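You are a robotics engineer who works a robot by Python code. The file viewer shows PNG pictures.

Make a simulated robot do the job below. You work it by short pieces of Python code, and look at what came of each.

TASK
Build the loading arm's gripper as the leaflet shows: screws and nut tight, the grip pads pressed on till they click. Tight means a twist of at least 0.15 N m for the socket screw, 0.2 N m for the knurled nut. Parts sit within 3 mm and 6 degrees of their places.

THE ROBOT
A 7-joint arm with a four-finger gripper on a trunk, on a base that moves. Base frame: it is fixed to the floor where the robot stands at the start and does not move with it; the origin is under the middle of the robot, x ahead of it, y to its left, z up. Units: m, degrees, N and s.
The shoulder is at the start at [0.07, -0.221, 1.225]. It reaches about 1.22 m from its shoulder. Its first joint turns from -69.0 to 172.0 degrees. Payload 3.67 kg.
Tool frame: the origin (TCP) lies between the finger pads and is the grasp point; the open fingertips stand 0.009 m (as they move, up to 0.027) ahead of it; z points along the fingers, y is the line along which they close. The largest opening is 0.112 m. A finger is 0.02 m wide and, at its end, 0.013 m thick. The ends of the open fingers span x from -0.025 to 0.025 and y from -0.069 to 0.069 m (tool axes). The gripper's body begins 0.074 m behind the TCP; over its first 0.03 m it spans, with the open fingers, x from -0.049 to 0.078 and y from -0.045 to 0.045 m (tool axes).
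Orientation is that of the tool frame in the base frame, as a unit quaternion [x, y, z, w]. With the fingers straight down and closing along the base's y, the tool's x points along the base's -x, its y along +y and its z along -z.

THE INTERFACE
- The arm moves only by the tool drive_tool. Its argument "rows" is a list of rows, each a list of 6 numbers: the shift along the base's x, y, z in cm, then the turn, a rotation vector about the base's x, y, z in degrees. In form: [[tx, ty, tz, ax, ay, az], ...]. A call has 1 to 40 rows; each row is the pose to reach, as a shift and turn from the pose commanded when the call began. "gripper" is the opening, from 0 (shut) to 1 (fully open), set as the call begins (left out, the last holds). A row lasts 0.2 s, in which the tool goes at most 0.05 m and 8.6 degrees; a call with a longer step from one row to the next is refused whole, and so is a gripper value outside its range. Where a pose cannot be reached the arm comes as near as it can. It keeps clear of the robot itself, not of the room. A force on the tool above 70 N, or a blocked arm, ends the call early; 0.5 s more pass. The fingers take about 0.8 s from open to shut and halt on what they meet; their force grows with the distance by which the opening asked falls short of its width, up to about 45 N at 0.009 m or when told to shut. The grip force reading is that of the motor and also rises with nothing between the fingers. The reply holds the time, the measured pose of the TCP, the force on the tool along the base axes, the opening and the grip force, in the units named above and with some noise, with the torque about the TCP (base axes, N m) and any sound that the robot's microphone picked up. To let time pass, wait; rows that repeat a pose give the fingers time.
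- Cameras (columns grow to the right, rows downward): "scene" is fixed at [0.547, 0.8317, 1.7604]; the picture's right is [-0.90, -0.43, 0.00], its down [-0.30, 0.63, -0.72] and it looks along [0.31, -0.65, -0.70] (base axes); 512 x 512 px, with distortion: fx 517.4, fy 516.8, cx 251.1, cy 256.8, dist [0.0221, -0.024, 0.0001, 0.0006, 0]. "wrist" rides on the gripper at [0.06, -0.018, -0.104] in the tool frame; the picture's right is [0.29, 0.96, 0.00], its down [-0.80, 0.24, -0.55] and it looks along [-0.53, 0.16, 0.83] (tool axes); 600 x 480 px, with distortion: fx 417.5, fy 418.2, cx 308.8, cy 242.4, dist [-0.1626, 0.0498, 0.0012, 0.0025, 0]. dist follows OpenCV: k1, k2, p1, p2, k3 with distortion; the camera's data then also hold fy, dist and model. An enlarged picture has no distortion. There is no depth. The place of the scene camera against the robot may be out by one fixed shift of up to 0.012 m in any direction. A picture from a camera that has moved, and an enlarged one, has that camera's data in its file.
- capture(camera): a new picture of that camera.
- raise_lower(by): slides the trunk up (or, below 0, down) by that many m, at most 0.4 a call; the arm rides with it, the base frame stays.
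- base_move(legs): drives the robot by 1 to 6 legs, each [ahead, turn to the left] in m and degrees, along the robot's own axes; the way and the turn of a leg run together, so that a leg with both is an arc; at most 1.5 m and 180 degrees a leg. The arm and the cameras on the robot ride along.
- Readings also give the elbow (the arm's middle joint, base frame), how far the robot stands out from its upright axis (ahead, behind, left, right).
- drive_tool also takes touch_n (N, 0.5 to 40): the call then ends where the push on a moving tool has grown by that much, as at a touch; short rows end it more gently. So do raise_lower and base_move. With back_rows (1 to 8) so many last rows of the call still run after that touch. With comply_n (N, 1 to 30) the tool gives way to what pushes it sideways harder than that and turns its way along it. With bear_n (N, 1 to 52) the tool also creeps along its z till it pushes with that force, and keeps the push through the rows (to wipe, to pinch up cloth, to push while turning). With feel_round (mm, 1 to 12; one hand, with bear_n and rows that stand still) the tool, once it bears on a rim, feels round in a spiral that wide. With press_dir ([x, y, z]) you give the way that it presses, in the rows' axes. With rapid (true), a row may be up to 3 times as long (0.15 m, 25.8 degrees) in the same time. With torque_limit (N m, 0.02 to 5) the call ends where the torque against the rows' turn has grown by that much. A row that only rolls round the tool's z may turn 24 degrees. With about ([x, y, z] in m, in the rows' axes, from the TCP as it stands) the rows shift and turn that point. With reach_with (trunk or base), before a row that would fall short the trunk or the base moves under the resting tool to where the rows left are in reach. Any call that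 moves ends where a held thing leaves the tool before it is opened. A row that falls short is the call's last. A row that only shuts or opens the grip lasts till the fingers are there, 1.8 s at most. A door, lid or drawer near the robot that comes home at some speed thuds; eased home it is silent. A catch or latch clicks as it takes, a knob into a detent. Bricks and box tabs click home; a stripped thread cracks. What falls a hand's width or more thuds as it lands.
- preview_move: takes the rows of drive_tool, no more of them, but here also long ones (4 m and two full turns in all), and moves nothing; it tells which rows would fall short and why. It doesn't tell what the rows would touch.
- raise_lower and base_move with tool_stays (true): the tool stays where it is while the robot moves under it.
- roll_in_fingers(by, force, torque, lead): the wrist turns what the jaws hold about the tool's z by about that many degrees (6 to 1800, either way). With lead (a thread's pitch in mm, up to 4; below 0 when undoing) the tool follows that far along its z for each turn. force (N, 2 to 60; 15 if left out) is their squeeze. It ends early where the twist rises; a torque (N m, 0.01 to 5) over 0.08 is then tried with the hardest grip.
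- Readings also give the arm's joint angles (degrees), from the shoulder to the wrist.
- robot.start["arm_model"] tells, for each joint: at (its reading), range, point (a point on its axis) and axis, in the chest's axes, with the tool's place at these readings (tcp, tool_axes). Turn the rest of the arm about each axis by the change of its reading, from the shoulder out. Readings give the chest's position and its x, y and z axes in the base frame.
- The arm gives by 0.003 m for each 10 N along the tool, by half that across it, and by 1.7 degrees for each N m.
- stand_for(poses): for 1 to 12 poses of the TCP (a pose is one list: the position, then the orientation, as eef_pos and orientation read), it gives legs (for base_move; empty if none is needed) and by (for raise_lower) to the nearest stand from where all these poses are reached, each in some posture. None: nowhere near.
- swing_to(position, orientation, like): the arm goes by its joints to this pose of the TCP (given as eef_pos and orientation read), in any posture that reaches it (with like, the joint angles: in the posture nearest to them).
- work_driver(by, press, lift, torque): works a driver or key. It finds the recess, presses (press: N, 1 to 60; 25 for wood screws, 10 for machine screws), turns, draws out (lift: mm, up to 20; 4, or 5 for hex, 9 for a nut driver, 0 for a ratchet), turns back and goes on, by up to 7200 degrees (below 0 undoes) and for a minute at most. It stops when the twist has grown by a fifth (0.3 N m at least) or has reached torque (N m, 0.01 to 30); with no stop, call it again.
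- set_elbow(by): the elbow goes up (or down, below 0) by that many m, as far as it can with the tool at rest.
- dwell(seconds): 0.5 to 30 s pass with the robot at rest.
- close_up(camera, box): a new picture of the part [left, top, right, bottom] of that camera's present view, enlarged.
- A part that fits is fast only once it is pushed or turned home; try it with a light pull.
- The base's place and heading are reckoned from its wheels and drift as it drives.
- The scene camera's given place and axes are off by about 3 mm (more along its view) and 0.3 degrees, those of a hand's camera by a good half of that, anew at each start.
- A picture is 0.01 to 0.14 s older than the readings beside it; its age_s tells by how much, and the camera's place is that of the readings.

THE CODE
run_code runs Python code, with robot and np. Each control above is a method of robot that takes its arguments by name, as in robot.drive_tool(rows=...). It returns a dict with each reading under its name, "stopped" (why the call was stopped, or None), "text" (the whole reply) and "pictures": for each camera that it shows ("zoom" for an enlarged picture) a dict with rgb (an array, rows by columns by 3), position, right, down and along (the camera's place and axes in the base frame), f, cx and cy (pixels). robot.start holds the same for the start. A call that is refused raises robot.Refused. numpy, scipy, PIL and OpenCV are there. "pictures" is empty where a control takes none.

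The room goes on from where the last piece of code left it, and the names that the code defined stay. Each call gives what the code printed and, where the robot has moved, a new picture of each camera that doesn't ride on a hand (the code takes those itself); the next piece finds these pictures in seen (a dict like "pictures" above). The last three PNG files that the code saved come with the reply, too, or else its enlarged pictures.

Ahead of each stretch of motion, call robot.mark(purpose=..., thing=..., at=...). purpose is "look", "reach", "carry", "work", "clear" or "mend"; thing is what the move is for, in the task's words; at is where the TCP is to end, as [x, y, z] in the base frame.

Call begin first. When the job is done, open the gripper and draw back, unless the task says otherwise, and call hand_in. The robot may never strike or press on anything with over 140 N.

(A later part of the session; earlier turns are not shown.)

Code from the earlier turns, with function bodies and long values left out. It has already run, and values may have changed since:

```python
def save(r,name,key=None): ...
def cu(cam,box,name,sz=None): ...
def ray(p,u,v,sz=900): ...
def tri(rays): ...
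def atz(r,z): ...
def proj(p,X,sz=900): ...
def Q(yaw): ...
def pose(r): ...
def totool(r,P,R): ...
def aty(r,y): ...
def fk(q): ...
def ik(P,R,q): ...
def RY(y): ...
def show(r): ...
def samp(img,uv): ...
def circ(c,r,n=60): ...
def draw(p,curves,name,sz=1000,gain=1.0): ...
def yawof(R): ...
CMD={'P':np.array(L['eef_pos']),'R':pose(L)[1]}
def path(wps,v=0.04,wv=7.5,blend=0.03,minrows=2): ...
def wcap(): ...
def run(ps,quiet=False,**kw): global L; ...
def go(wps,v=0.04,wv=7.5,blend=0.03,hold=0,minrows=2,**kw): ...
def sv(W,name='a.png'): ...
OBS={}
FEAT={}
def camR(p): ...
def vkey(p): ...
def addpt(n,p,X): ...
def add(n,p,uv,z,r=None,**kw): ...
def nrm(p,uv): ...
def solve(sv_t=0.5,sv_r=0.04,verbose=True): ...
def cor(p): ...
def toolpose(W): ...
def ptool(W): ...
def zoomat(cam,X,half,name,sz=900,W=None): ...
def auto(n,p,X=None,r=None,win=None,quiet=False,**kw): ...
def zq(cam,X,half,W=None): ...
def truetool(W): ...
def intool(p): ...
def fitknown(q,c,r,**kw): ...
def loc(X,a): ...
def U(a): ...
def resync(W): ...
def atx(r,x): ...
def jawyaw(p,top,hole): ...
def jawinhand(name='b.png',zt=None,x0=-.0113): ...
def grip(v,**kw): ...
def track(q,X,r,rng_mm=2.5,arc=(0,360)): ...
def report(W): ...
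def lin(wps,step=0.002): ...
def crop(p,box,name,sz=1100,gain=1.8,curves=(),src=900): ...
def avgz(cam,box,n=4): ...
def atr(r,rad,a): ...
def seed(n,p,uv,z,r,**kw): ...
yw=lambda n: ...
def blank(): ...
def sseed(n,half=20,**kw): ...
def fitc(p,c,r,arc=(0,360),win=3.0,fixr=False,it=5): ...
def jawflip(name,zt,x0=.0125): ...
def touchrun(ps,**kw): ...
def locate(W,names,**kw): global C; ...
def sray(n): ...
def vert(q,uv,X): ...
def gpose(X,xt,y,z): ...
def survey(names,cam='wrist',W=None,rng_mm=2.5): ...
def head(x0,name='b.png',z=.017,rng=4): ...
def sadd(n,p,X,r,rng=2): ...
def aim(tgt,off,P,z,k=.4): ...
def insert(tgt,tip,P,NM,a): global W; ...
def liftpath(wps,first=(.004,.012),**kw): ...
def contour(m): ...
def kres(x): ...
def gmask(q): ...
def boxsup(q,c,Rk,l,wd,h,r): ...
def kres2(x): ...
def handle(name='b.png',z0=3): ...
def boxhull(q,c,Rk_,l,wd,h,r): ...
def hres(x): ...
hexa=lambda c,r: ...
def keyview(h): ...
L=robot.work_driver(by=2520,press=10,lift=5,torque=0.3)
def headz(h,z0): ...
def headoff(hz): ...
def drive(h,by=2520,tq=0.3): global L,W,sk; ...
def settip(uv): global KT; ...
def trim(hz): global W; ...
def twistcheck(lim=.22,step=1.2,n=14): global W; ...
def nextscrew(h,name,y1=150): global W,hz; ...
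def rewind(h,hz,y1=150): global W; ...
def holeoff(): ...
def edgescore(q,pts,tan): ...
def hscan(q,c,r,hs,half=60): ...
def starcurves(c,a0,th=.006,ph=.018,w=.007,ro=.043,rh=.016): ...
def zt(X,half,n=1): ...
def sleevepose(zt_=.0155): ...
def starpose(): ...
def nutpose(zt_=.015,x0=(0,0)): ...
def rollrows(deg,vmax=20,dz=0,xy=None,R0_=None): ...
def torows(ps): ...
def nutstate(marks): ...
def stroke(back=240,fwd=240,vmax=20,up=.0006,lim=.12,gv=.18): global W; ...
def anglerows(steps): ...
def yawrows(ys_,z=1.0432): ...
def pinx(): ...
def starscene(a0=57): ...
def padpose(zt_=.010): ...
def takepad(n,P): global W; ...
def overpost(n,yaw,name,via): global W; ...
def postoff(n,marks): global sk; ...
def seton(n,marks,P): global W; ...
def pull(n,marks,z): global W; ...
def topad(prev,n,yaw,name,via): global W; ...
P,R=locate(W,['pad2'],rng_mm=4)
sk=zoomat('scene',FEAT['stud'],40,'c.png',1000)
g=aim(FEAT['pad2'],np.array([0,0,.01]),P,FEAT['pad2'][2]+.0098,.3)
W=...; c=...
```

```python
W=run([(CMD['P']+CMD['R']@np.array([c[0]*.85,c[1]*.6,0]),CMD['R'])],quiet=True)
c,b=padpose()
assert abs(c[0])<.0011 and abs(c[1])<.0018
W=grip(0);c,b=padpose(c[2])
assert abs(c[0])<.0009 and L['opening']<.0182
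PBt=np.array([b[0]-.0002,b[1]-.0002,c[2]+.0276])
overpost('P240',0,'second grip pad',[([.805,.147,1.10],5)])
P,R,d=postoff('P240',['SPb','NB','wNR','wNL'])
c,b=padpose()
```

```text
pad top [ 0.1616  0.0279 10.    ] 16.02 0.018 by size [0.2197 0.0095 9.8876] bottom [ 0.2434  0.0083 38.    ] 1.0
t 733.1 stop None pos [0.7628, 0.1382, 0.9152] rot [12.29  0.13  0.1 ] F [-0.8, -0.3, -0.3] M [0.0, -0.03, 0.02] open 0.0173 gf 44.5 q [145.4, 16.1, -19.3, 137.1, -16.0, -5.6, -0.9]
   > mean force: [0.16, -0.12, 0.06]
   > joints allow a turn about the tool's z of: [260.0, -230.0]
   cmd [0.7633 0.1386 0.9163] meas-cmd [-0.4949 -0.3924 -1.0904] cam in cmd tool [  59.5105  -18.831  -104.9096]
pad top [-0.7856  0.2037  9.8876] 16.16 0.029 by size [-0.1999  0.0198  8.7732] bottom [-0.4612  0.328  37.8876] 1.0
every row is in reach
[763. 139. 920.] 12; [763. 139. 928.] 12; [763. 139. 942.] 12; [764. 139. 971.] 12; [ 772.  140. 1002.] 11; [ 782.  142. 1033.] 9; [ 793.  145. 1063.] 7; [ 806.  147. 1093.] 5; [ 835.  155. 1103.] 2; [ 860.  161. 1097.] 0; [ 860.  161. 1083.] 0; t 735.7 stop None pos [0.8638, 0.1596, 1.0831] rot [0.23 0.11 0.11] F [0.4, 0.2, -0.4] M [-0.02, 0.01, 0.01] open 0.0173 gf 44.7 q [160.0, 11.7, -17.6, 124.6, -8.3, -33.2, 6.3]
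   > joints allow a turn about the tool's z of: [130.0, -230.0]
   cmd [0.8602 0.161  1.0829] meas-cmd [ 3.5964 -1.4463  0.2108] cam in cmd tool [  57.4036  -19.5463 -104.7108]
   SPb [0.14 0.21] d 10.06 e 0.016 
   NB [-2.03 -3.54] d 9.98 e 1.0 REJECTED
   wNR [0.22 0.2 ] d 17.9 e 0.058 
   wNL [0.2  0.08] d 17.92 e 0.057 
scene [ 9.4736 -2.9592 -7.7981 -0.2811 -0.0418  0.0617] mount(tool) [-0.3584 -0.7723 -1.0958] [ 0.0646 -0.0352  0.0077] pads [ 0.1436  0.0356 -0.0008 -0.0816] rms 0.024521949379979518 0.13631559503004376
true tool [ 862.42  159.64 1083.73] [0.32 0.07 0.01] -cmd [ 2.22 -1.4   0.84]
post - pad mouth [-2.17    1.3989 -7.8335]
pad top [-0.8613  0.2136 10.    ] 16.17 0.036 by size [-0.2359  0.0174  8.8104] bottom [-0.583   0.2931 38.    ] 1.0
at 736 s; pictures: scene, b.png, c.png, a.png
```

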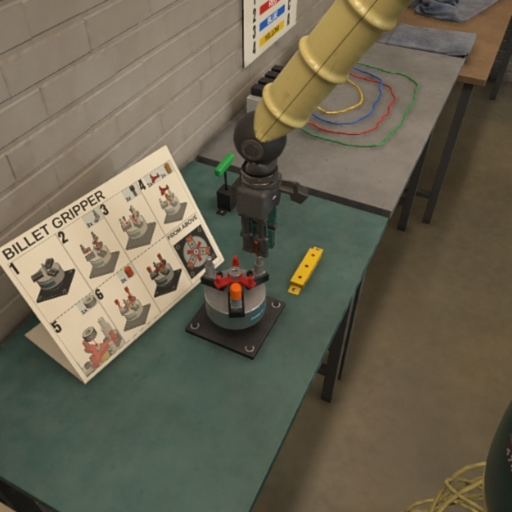

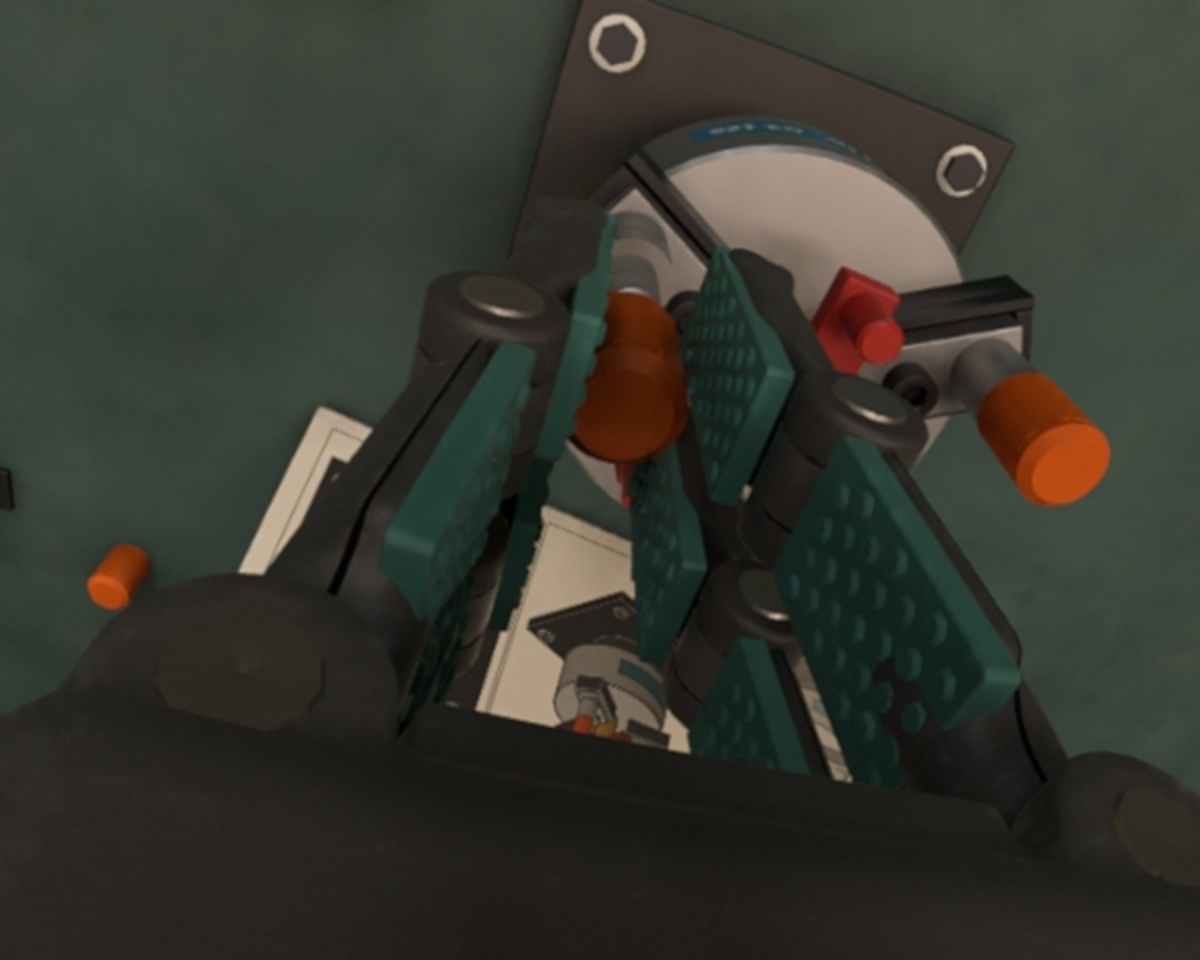

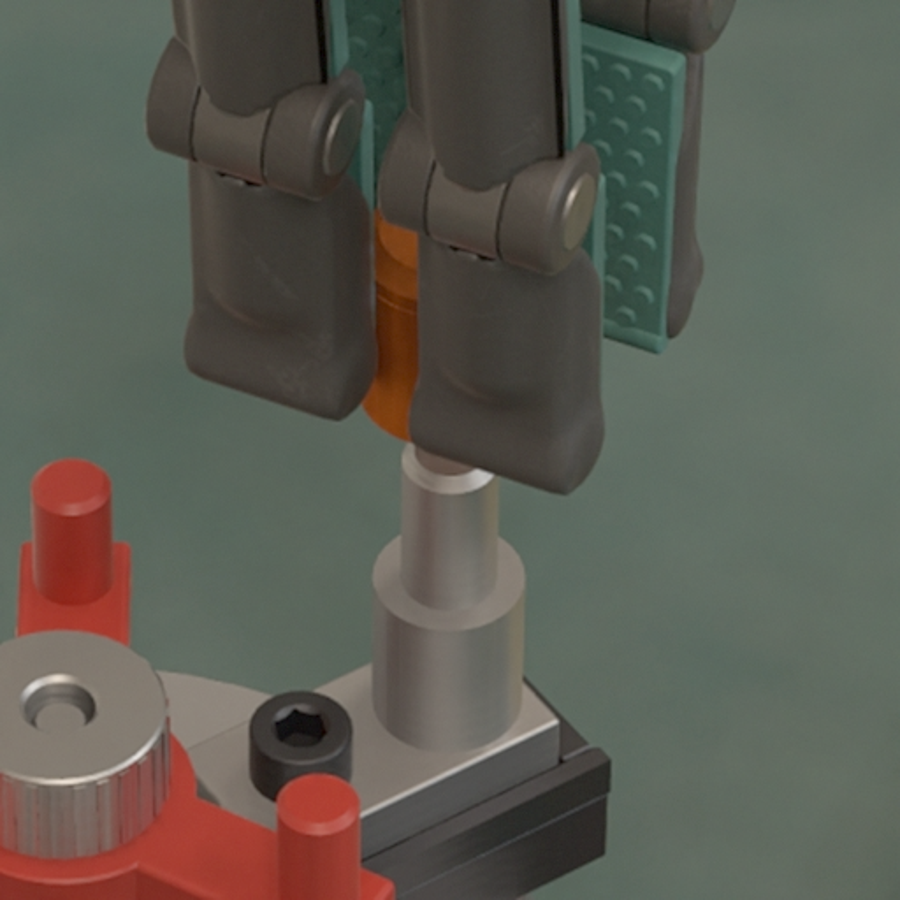

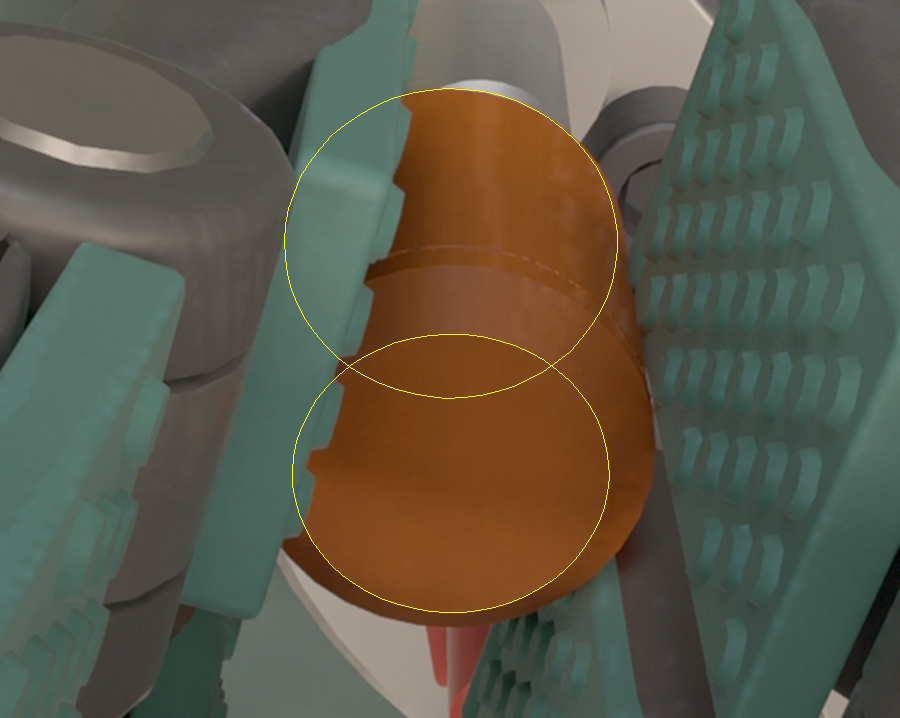

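```python
PBt=np.array([-.0002,.0001,.0364])
sadd('pad3',zq('wrist',FEAT['pad3'],50,W),FEAT['pad3'],.008,4)
X=np.r_[FEAT['P120'][:2],1.0443];sadd('T120',zq('wrist',X,70,W),X,.008);survey(['T120'],cam='scene')
def seton(n,marks,P):
    global W
    g=aim(FEAT[n],PBt,P,FEAT[n][2]+PBt[2]+.002,.45)
    W=go([(g,None)],v=.005)
    P,R,d=postoff(n,marks)
    if np.hypot(*d[:2])<.0016:
        g=aim(FEAT[n],PBt,P,CMD['P'][2]-.0015,.6)
        W=touchrun(lin([(g,None),(np.r_[g[:2],1.0165+PBt[2]],None)],.002),touch_n=7)
        P,R,d=postoff(n,marks)
    return P,R,d
M2=['SPb','T120','wNR','wNL']
P,R,d=seton('P240',M2,P)
c,b=padpose(.0088);blank()
```

```text
pad3 [-0.4603  1.0953  0.    ] 16.09 0.043
T120 [0.1175 0.4589 0.    ] 16.15 1.0
   T120 [-0.05 -0.68] d 16.08 e 0.083 
t 736.5 stop None pos [0.8622, 0.161, 1.0777] rot [ 0.34  0.11 -0.  ] F [0.8, -0.6, 0.3] M [0.02, -0.02, 0.02] open 0.0173 gf 44.1 q [159.6, 11.8, -17.5, 124.9, -8.3, -32.5, 6.4]
   > joints allow a turn about the tool's z of: [130.0, -230.0]
   cmd [0.8597 0.1617 1.0779] meas-cmd [ 2.5303 -0.7104 -0.2189] cam in cmd tool [  58.1697  -20.0104 -105.1811]
   SPb [ 0.75 -0.86] d 10.09 e 0.023 
   T120 [ 0.92 -0.61] d 16.18 e 1.0 REJECTED
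   wNR [ 0.42 -1.15] d 17.96 e 0.057 
   wNL [ 0.61 -0.86] d 17.99 e 0.059 
scene [ 9.5219 -2.9625 -7.6608 -0.2862 -0.0396  0.0577] mount(tool) [-0.3513 -0.7758 -1.1085] [ 0.0646 -0.0331  0.0038] pads [ 0.1503  0.0363  0.0054 -0.0824] rms 0.024373360817589045 0.13652769071524704
true tool [ 860.69  161.01 1078.32] [ 0.36  0.12 -0.03] -cmd [ 1.02 -0.7   0.4 ]
post - pad mouth [ 0.0589  0.0616 -2.3905]
t 739.3 stop None pos [0.8604, 0.1624, 1.0537] rot [ 0.34  0.   -0.  ] F [4.0, -1.2, 4.4] M [-0.02, -0.08, 0.01] open 0.0173 gf 44.4 q [157.2, 12.2, -17.3, 125.4, -8.3, -29.4, 6.5]
   > joints allow a turn about the tool's z of: [140.0, -230.0]
   cmd [0.8601 0.1615 1.0529] meas-cmd [0.3396 0.9246 0.8   ] cam in cmd tool [  59.5604  -17.7754 -106.    ]
   SPb [0.41 1.08] d 10.01 e 1.0 REJECTED
   T120 [0.57 1.35] d 16.14 e 1.0 REJECTED
   wNR [0.36 0.85] d 17.95 e 0.052 
   wNL [0.31 1.09] d 17.97 e 0.064 
scene [ 9.5416 -2.9923 -7.7053 -0.2857 -0.0397  0.0579] mount(tool) [-0.3519 -0.7758 -1.1078] [ 0.0647 -0.0336  0.0036] pads [ 0.1496  0.036   0.0057 -0.0824] rms 0.024335900669964293 0.13632219758349648
true tool [ 860.26  161.42 1054.61] [ 0.38 -0.07 -0.01] -cmd [ 0.2  -0.06  1.71]
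post - pad mouth [ 0.3796 -0.3376 21.3364]
pad top [-0.2242  0.0225  8.8   ] 16.0 0.036 by size [-0.2414  0.0279  8.8327] bottom [-0.1352  0.1677 36.8   ] 1.0
at 739 s; pictures: scene, c.png, a.png, z.png
```

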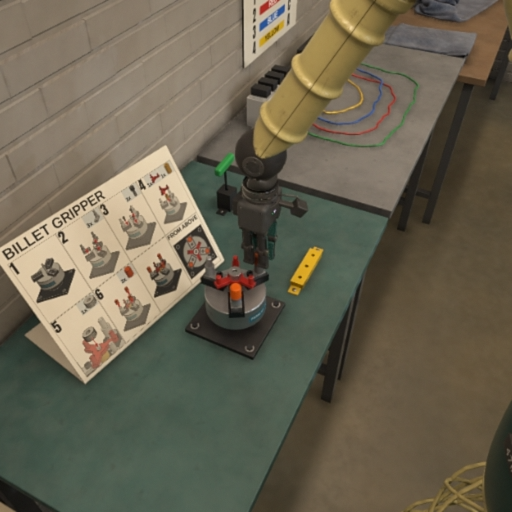

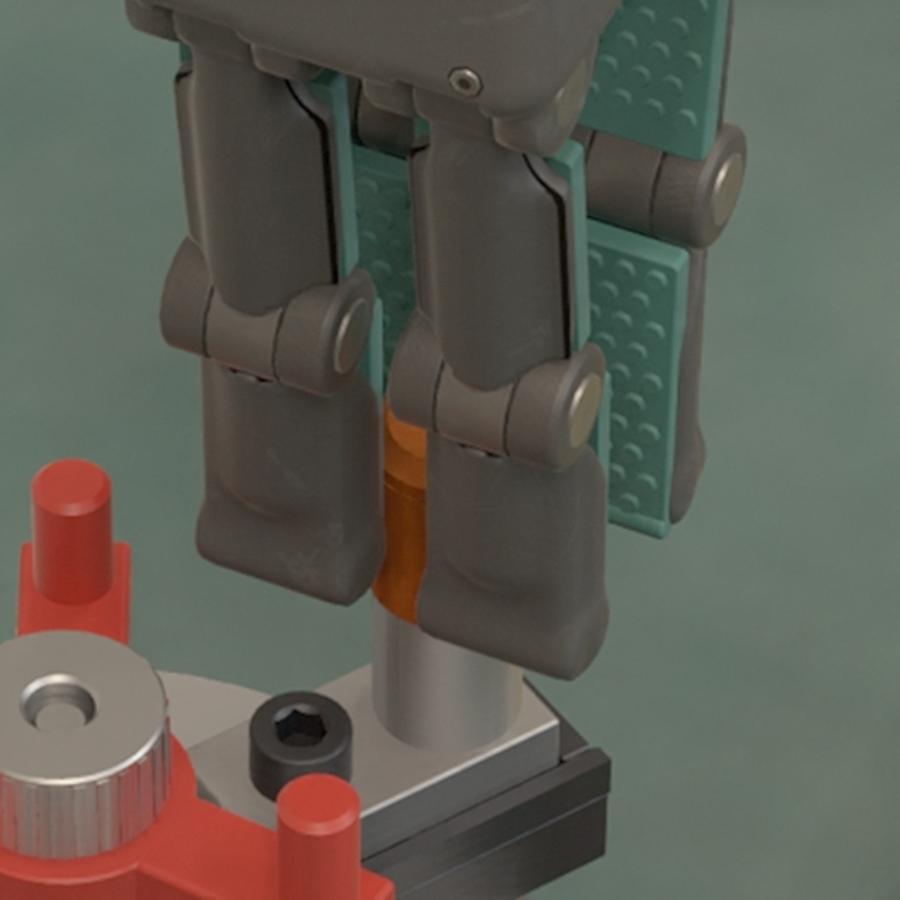

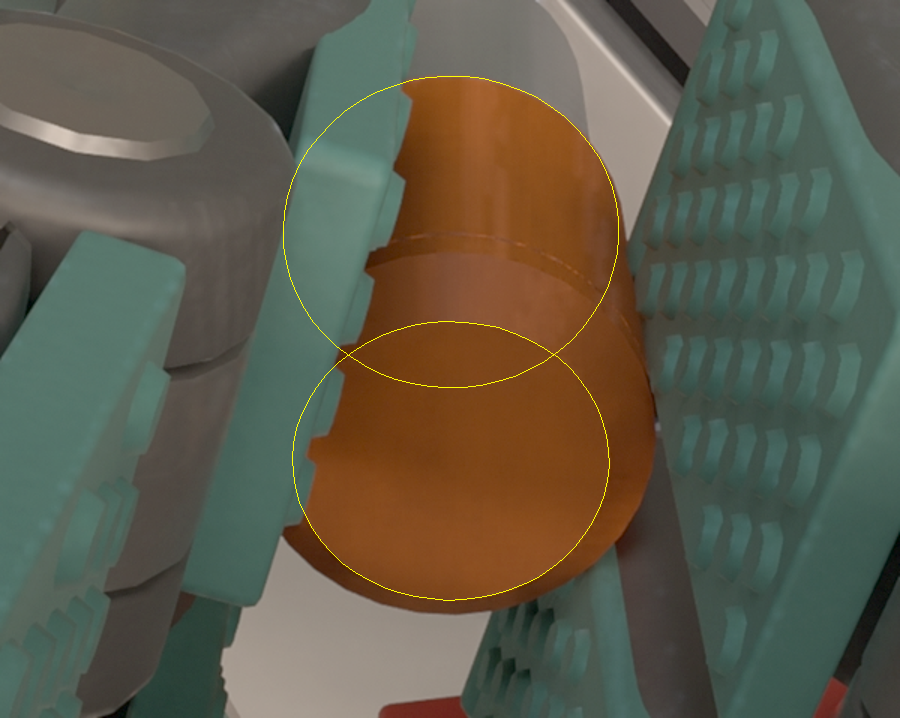

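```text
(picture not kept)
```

```python
robot.mark(purpose='work',thing='second grip pad',at=list(CMD['P']-[0,0,.001]))
PZ=CMD['P']+[.0004,-.0001,0]
W=run(lin([(PZ-[0,0,.001],None),(PZ-[0,0,.007],None)],.0012),touch_n=26);heard='heard' in L['text']
P,R,d=postoff('P240',['wNR','wNL'])
if heard: P,R,d=pull('P240',['wNR','wNL'],CMD['P'][2]+L['force'][2]/2400+.0019)
blank()
```

```text
t 740.7 stop None pos [0.8616, 0.1616, 1.0524] rot [0.34 0.   0.11] F [-0.7, -1.2, 19.5] M [0.06, 0.04, -0.02] open 0.0173 gf 45.3 q [157.0, 12.4, -17.3, 125.2, -8.4, -29.4, 6.4]
   > joints allow a turn about the tool's z of: [150.0, -230.0]
   > heard: snap
   cmd [0.8605 0.1614 1.0459] meas-cmd [1.1396 0.2246 6.5   ] cam in cmd tool [  58.3604  -19.1754 -112.3   ]
   wNR [ 1.91 -0.65] d 17.95 e 0.051 
   wNL [ 1.77 -0.36] d 17.98 e 0.063 
scene [ 9.5032 -3.025  -7.691  -0.2851 -0.0431  0.0542] mount(tool) [-0.3455 -0.7825 -1.1256] [ 0.0655 -0.0306 -0.0003] pads [ 0.1575  0.0356  0.013  -0.0835] rms 0.02440873116842604 0.13647113265579394
true tool [ 860.65  161.15 1053.78] [ 0.38 -0.1  -0.  ] -cmd [ 0.19 -0.22  7.88]
post - pad mouth [-0.0155 -0.094  22.193 ]
t 742.0 stop None pos [0.8616, 0.1616, 1.0525] rot [0.34 0.11 0.11] F [-0.2, -1.5, -7.5] M [0.02, -0.08, -0.01] open 0.0173 gf 44.9 q [157.2, 12.2, -17.3, 125.4, -8.3, -29.5, 6.4]
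   > mean force: [0.03, -1.36, -7.48]
   > joints allow a turn about the tool's z of: [140.0, -230.0]
   cmd [0.8605 0.1614 1.0559] meas-cmd [ 1.1396  0.2246 -3.425 ] cam in cmd tool [  58.0604  -19.0754 -102.475 ]
   wNR [ 1.94 -0.57] d 17.95 e 0.053 
   wNL [ 1.81 -0.25] d 17.99 e 0.055 
scene [ 9.4685 -3.0592 -7.6814 -0.2844 -0.0464  0.0506] mount(tool) [-0.3393 -0.789  -1.1424] [ 0.0664 -0.0277 -0.0042] pads [ 0.1652  0.0355  0.0207 -0.0845] rms 0.024485850628483533 0.1366816416899352
true tool [ 860.76  161.15 1053.84] [ 0.38 -0.   -0.02] -cmd [ 0.3  -0.22 -2.09]
post - pad mouth [-0.0392 -0.0914 22.1583]
at 742 s; pictures: scene, c.png, z.png
```

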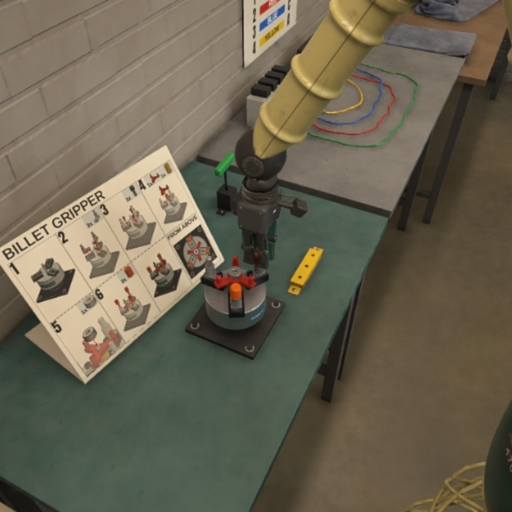

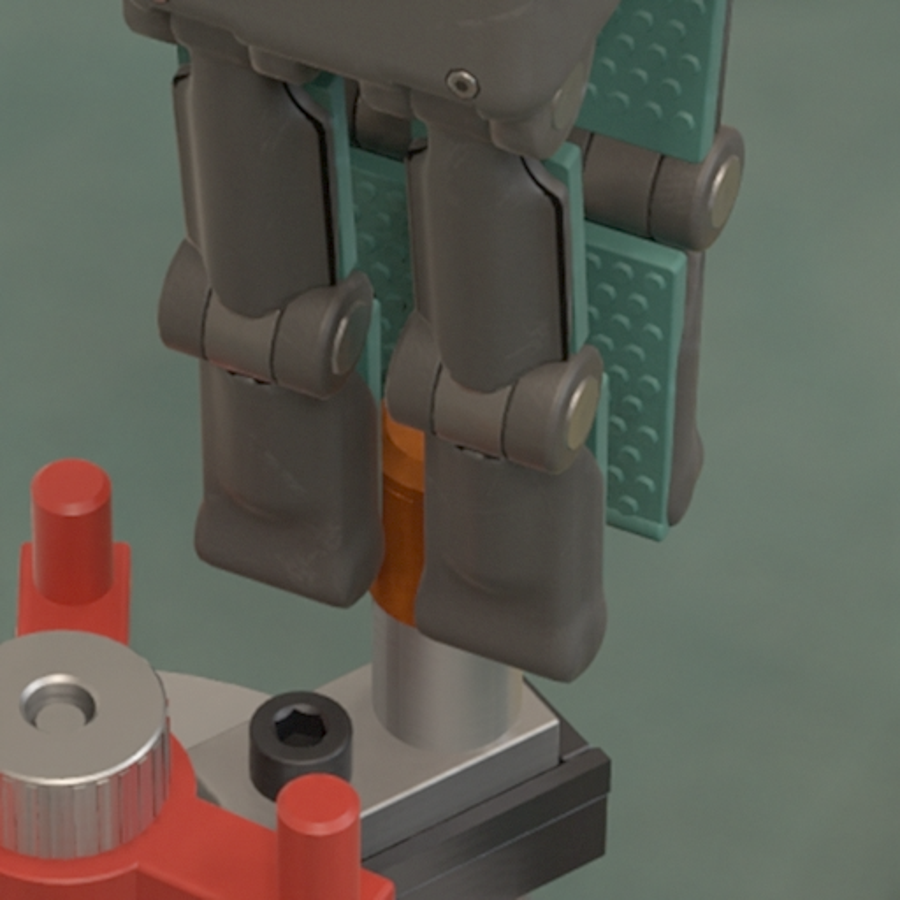

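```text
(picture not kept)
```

```python
P,R=truetool(W)
def boxc(x0,x1,y0,y1,z): return np.array([P+R@np.array([x,y,z]) for x,y in((x0,y0),(x1,y0),(x1,y1),(x0,y1),(x0,y0))])
p=cu('scene',[185,105,345,285],'a.png',1000);q=cor(p)
draw(q,[boxc(-.049,.078,-.045,.045,-.074),boxc(-.049,.078,-.045,.045,-.104)]+[circ(P+[0,0,h],.045) for h in(.16,.2,.24)],'a.png',1100,1.6)
p=cu('scene',[150,130,260,280],'b.png',1000);q2=cor(p)
hl=np.array([[1.0858,-.1228+s,1.0155] for s in(-.045,.045)])
draw(q2,[np.array([[.999,.063,.8785],[1.146,.033,1.141]]),hl,circ(FEAT['pad3'],.01)],'b.png',900,1.4)
p=zoomat('scene',np.array([1.0858,-.1228,1.0155]),20,'c.png');q3=cor(p);draw(q3,[hl],'c.png',900,1.5)
```

```text
at 742 s; pictures: a.png, b.png, c.png
```

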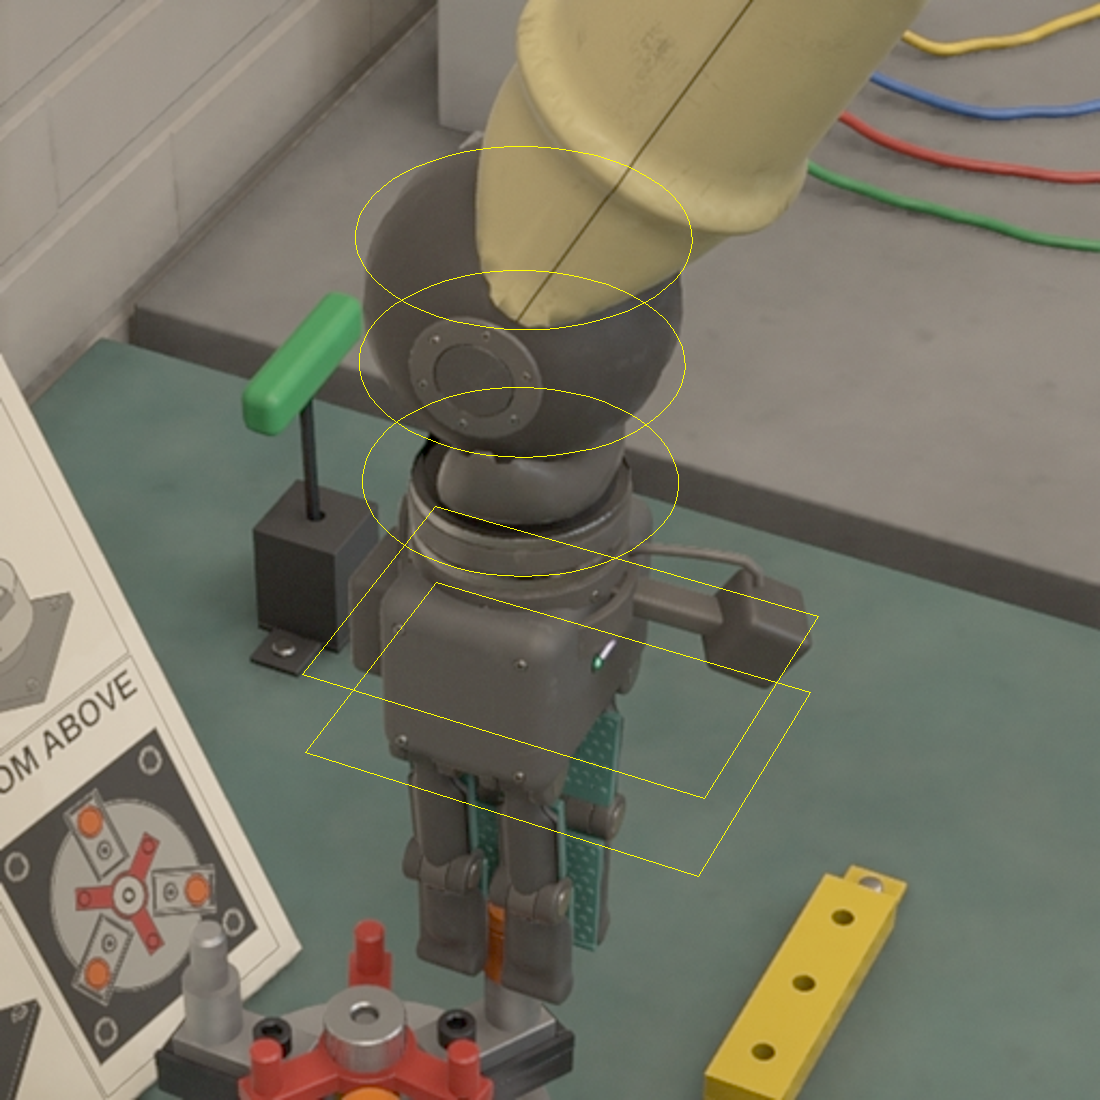

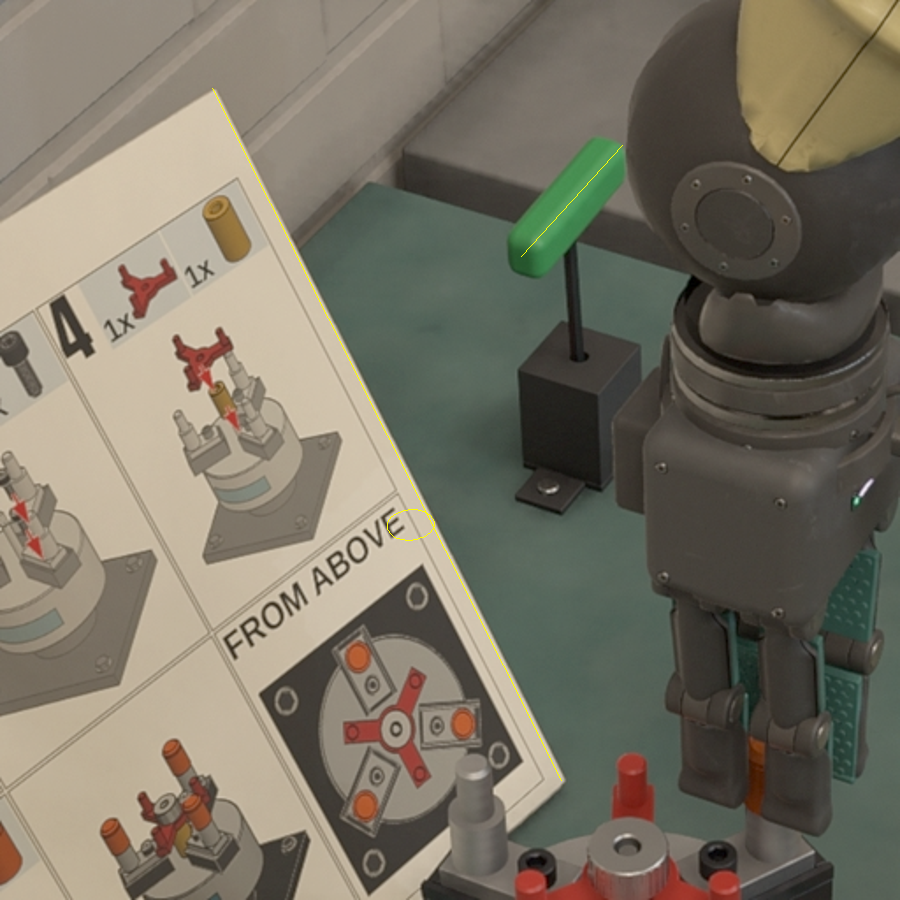

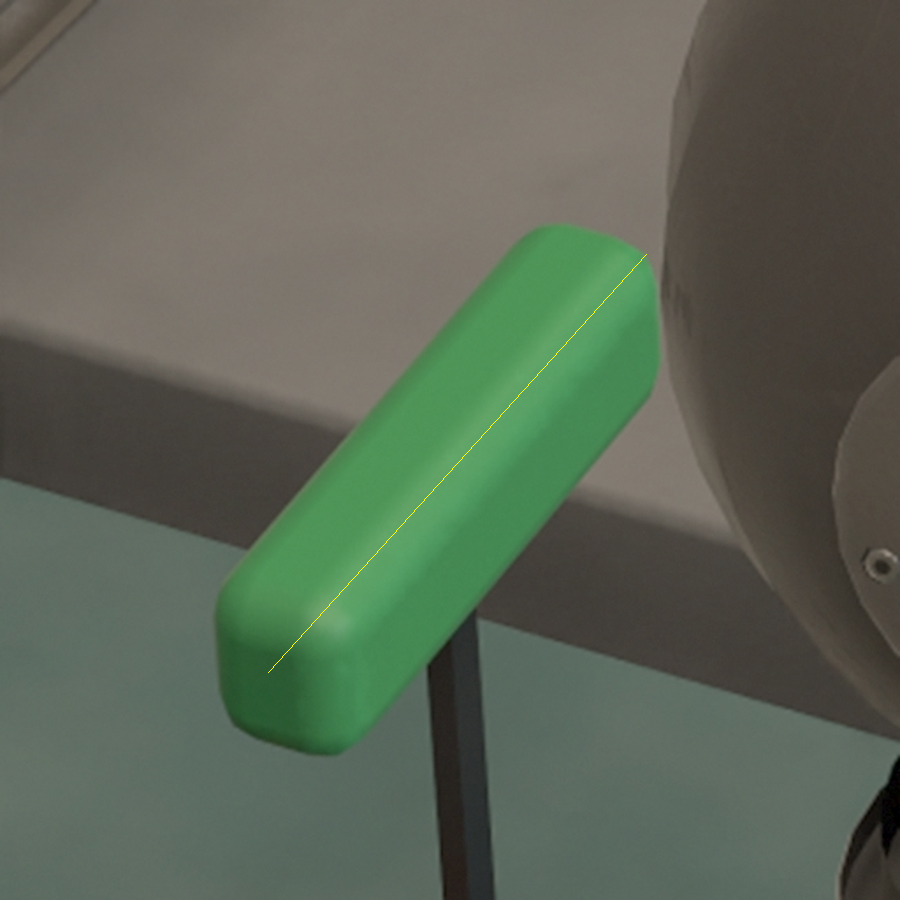

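```python
from scipy.spatial import cKDTree
A0,A1=np.array([.999,.063,.8785]),np.array([1.146,.033,1.141]);ul=np.array([.199,.980,0]);A2=np.array([1.186,.024,.8785])
LP=np.array([a+(b-a)*s+ul*t for a,b in((A0,A1),(A2,A1)) for s in np.linspace(0,1,80) for t in np.r_[0,.004,.01,np.linspace(.02,.42,30)]])
KP=np.array([[1.088+a,y,z] for a in(-.009,.009) for y in np.linspace(-.163,-.0812,12) for z in(1.005,1.015,1.026)]+[[1.086+a,-.1225+b,z] for a in(-.02,0,.02) for b in(-.02,.02) for z in np.linspace(.878,.935,6)])
def hclear(P,R,pts):
    t=(pts-P)@R;ds=[]
    for lo,hi in(((-.027,-.037,-.074),(.027,.037,.028)),((-.029,-.045,-.135),(.029,.045,-.074)),((-.049,-.02,-.125),(0,.02,-.08)),((.04,-.042,-.135),(.09,0,-.09)),((-.036,-.036,-.2),(.036,.036,-.13))):
        ds.append(np.linalg.norm(np.maximum(0,np.maximum(np.array(lo)-t,t-np.array(hi))),axis=1).min())
    ds.append(np.linalg.norm(t-[0,0,-.22],axis=1).min()-.045);return min(ds)*1000
y3=-11.5;print(FEAT['pad3'])
g=gpose(FEAT['pad3'],0,y3,1.045)-ul*.003
P0=CMD['P'].copy()
ps=liftpath([(P0+[0,0,.045],None),([.96,.012,1.085],y3),(g,y3)],first=(.005,.015),v=.036,blend=.03)
dn=[(np.r_[FEAT['pad3'][:2],z],RY(y3)) for z in(1.02,.99,.96,.94,.917)]
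for P_,R_ in ps+dn: print((P_*1000).round(0),round(yawof(R_)),round(hclear(P_,R_,LP)),round(hclear(P_,R_,KP)))
print(robot.preview_move(rows=torows(ps+dn))['text'])
```

```text
[ 1.114  -0.0209  0.9063]
[ 860.  161. 1061.] 0 182 281
[ 860.  161. 1071.] 0 187 281
[ 860.  161. 1086.] 0 195 283
[ 873.  143. 1099.] -1 188 263
[ 892.  114. 1096.] -4 167 230
[ 911.   86. 1093.] -6 147 197
[ 929.   58. 1090.] -8 127 166
[ 949.   30. 1087.] -10 104 135
[ 975.   10. 1081.] -11 77 102
[1007.    1. 1073.] -12 47 69
[1039.   -7. 1064.] -12 25 40
[1071.  -14. 1056.] -12 24 26
[1099.  -21. 1049.] -12 17 23
[1113.  -24. 1045.] -12 17 22
[1114.  -21. 1020.] -12 14 25
[1114.  -21.  990.] -12 14 25
[1114.  -21.  960.] -12 14 19
[1114.  -21.  940.] -12 14 17
[1114.  -21.  917.] -12 14 17
every row is in reach
at 742 s; pictures: scene
```

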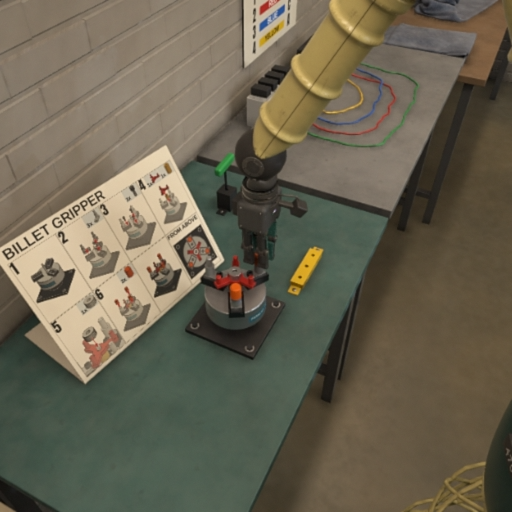

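```python
robot.mark(purpose='clear',thing='second grip pad',at=list(CMD['P']+[0,0,.04]))
W=grip(.275)
robot.mark(purpose='reach',thing='third grip pad',at=[FEAT['pad3'][0],FEAT['pad3'][1],.917])
g=gpose(FEAT['pad3'],0,y3,1.0)-ul*.003
P0=CMD['P'].copy()
ps=liftpath([(P0+[0,0,.045],None),([.96,.008,1.085],y3),(g+[0,0,.05]-ul*.002,y3),(g,y3)],first=(.005,.015),v=.034,blend=.03)
print([(round(hclear(P_,R_,LP)),round(hclear(P_,R_,KP))) for P_,R_ in ps])
W=run(ps+[ps[-1]])
draw(cor(W),[np.array([A0+(A1-A0)*s for s in np.linspace(0,.6,20)]),circ(FEAT['pad3'],.008)],'b.png',1200,1.4)
print(L['elbow'])
p=cu('scene',[120,80,300,280],'c.png',1000);blank()
```

```text
t 743.5 stop None pos [0.8609, 0.1624, 1.0538] rot [0.34 0.11 0.11] F [-0.4, -0.7, 0.0] M [0.03, 0.02, 0.01] open 0.0312 gf 0.1 q [157.1, 12.3, -17.3, 125.4, -8.2, -29.4, 6.4]
   > mean force: [-0.19, -0.76, -0.92]
   > joints allow a turn about the tool's z of: [140.0, -230.0]
   cmd [0.8605 0.1614 1.0559] meas-cmd [ 0.4396  1.0246 -2.125 ] cam in cmd tool [  58.9604  -17.7754 -101.075 ]
[(182, 281), (187, 281), (194, 283), (189, 265), (170, 234), (152, 204), (133, 174), (113, 145), (90, 115), (63, 84), (37, 54), (26, 30), (24, 21), (19, 21), (18, 22), (17, 22)]
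t 747.2 stop None pos [1.114, -0.0277, 0.9989] rot [-11.48  -0.13   0.1 ] F [0.7, 1.4, 0.0] M [0.02, 0.0, -0.02] open 0.0312 gf 0.1 q [136.4, 29.1, -20.1, 82.9, -7.3, -46.7, 2.3]
   > joints allow a turn about the tool's z of: [210.0, -210.0]
   cmd [ 1.1134 -0.0238  1.    ] meas-cmd [ 0.5573 -3.8553 -1.1   ] cam in cmd tool [  61.2673  -21.0935 -104.6   ]
[0.7431, 0.0364, 1.5232]
at 747 s; pictures: scene, b.png, c.png, z.png
```

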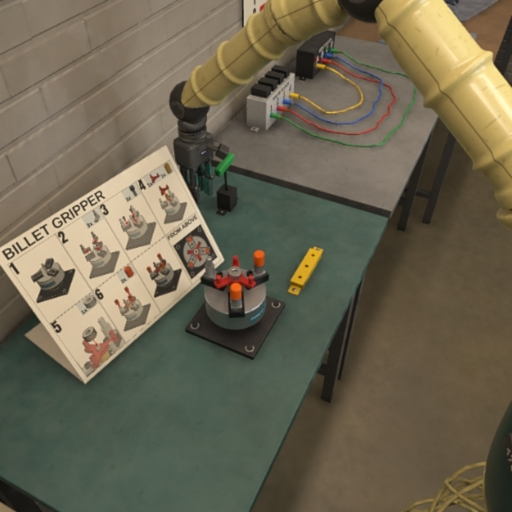

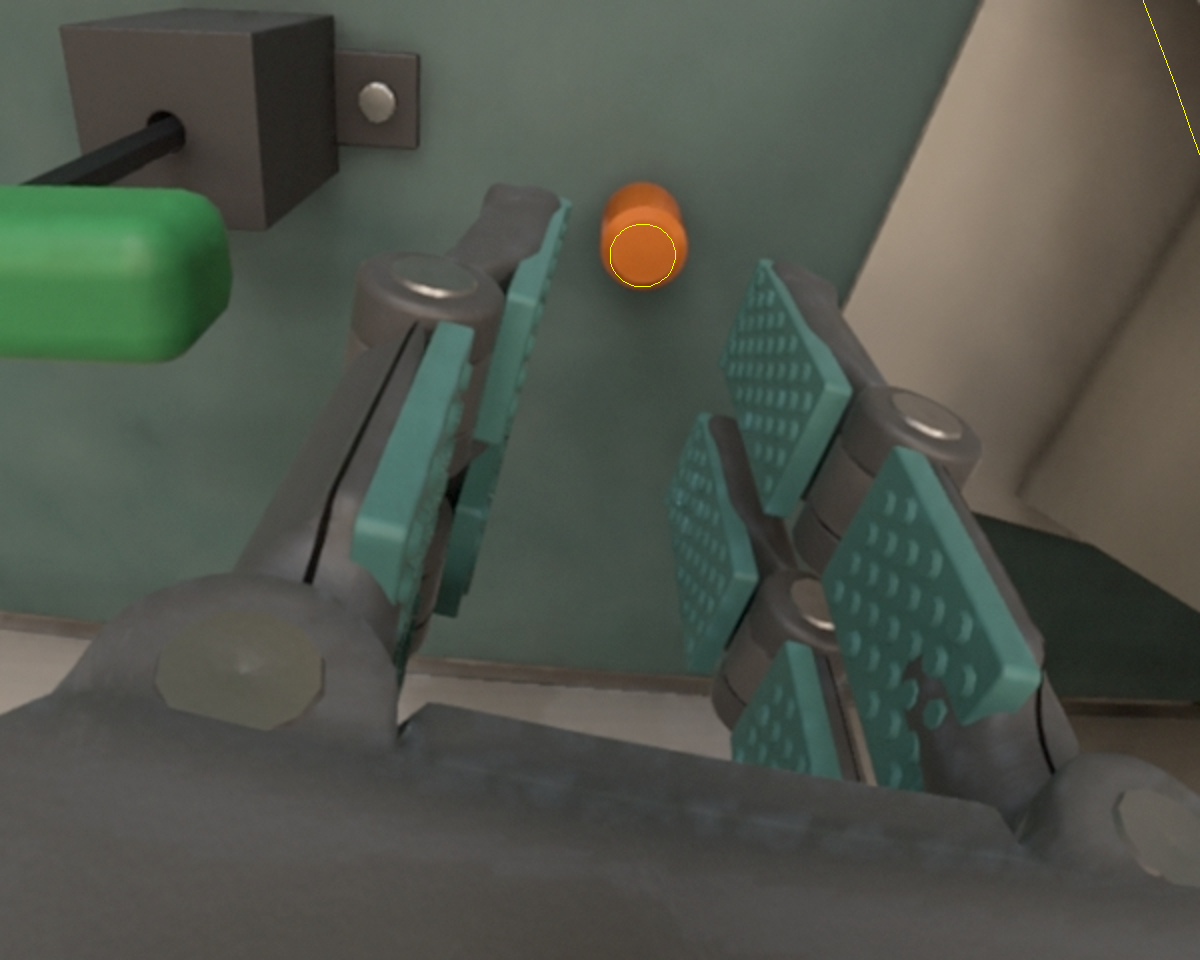

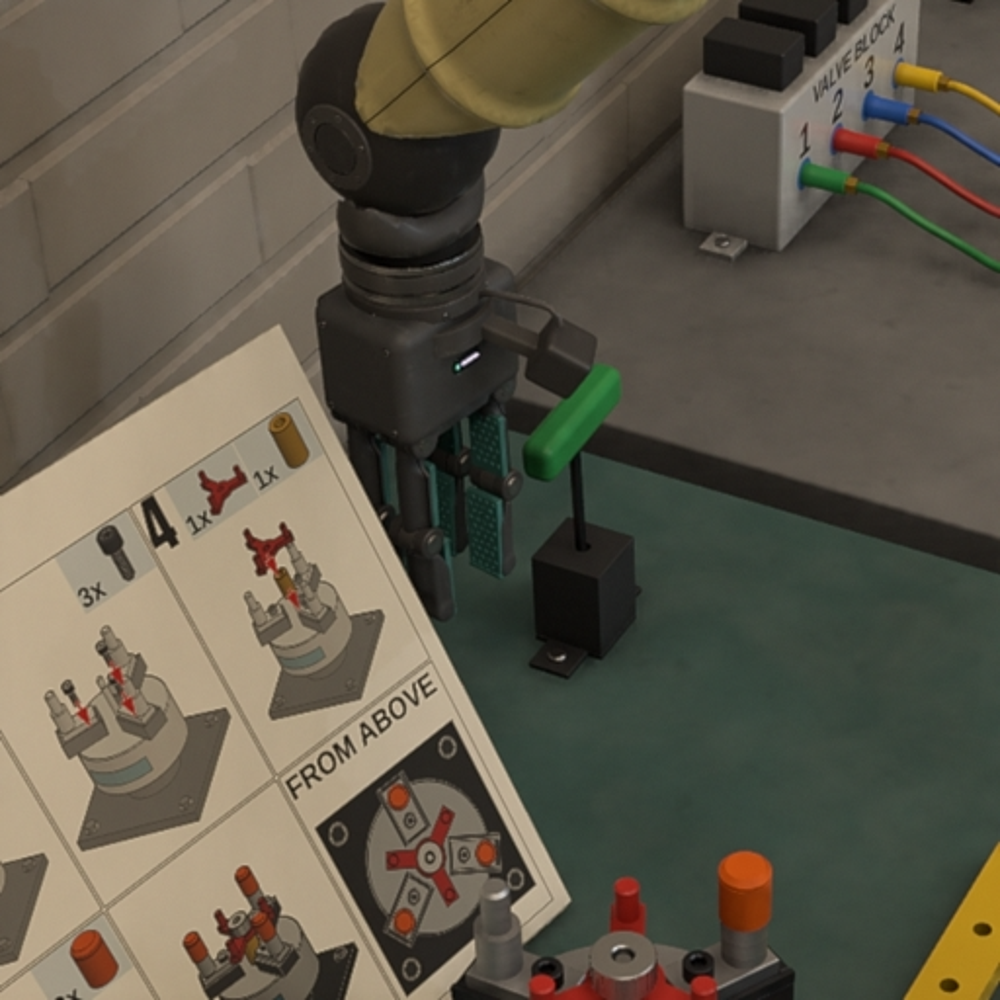

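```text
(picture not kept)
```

```python
q=cor(W);P,R=truetool(W)
qq=cor(zq('wrist',FEAT['pad3'],50,W));c3,r3,e3=track(qq,FEAT['pad3'],.008,4);print(c3,r3*2000,e3)
for uv in((980,2),(843,305)):
    X=atz(ray(q,*uv,1200),.881);print('sheet edge',X,np.dot(X-c3,ul)*1000)
X=atz(ray(q,231,275,1200),1.008);print('handle end',X,np.dot(X-c3,ul)*1000)
X=atz(ray(q,185,350,1200),1.010);print('handle end',X,np.dot(X-c3,ul)*1000)
p=cu('wrist',[480,0,600,96],'a.png',900);draw(cor(p),[np.array([A0+(A1-A0)*s for s in np.linspace(0.2,.6,20)])],'a.png',900,1.6)
print((P-CMD['P'])*1000)
```

```text
[ 1.1131 -0.0206  0.9063] 16.08349661467515 0.017734715604739715
sheet edge [1.0473 0.0569 0.881 ] 62.86237815751264
sheet edge [1.131  0.0395 0.881 ] 62.42685222935339
handle end [ 1.087  -0.0785  1.008 ] -61.922074616388954
handle end [ 1.0968 -0.0854  1.01  ] -66.79137618744593
[-1.5944 -2.7516  0.7604]
at 747 s; pictures: a.png
```

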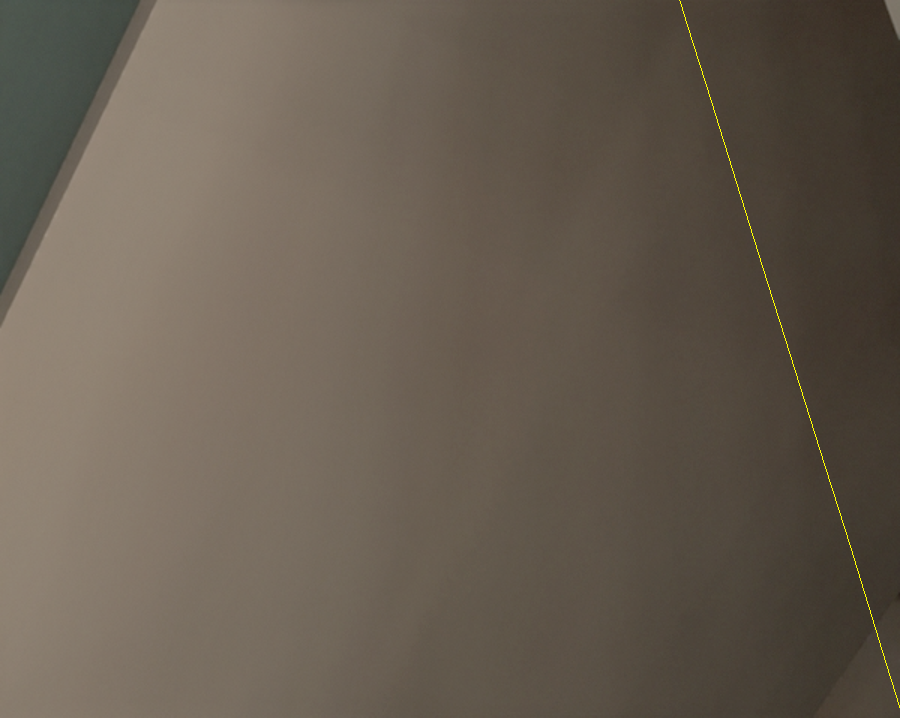

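```python
FEAT['pad3']=c3.copy()
for k in [k for k in OBS if k[1]=='pad3']: del OBS[k]
g=c3+[-.0002,.0003,.0108]
W=go([(g+[0,0,.04],None),(g,None)],v=.016)
c,b=padpose(.011)
if abs(c[0])<.0008 and abs(c[1])<.0015:
    W=grip(0);c,b=padpose(c[2])
p=cu('scene',[120,80,300,280],'c.png',900);blank()
```

```text
t 749.1 stop None pos [1.1118, -0.0203, 0.9167] rot [-11.48  -0.13   0.1 ] F [0.5, -0.4, 0.6] M [0.0, 0.03, -0.02] open 0.0312 gf 0.0 q [129.5, 30.6, -17.5, 82.5, -6.6, -40.9, 2.2]
   > joints allow a turn about the tool's z of: [210.0, -210.0]
   cmd [ 1.1129 -0.0203  0.9171] meas-cmd [-1.0658 -0.0284 -0.4   ] cam in cmd tool [  61.9099  -19.0538 -103.7   ]
pad top [-1.6065  1.0577 11.    ] 16.06 0.016 by size [-1.3841  0.9856 10.5784] bottom [-1.4498  1.0413 39.    ] 1.0
at 749 s; pictures: scene, a.png, c.png, z.png
```

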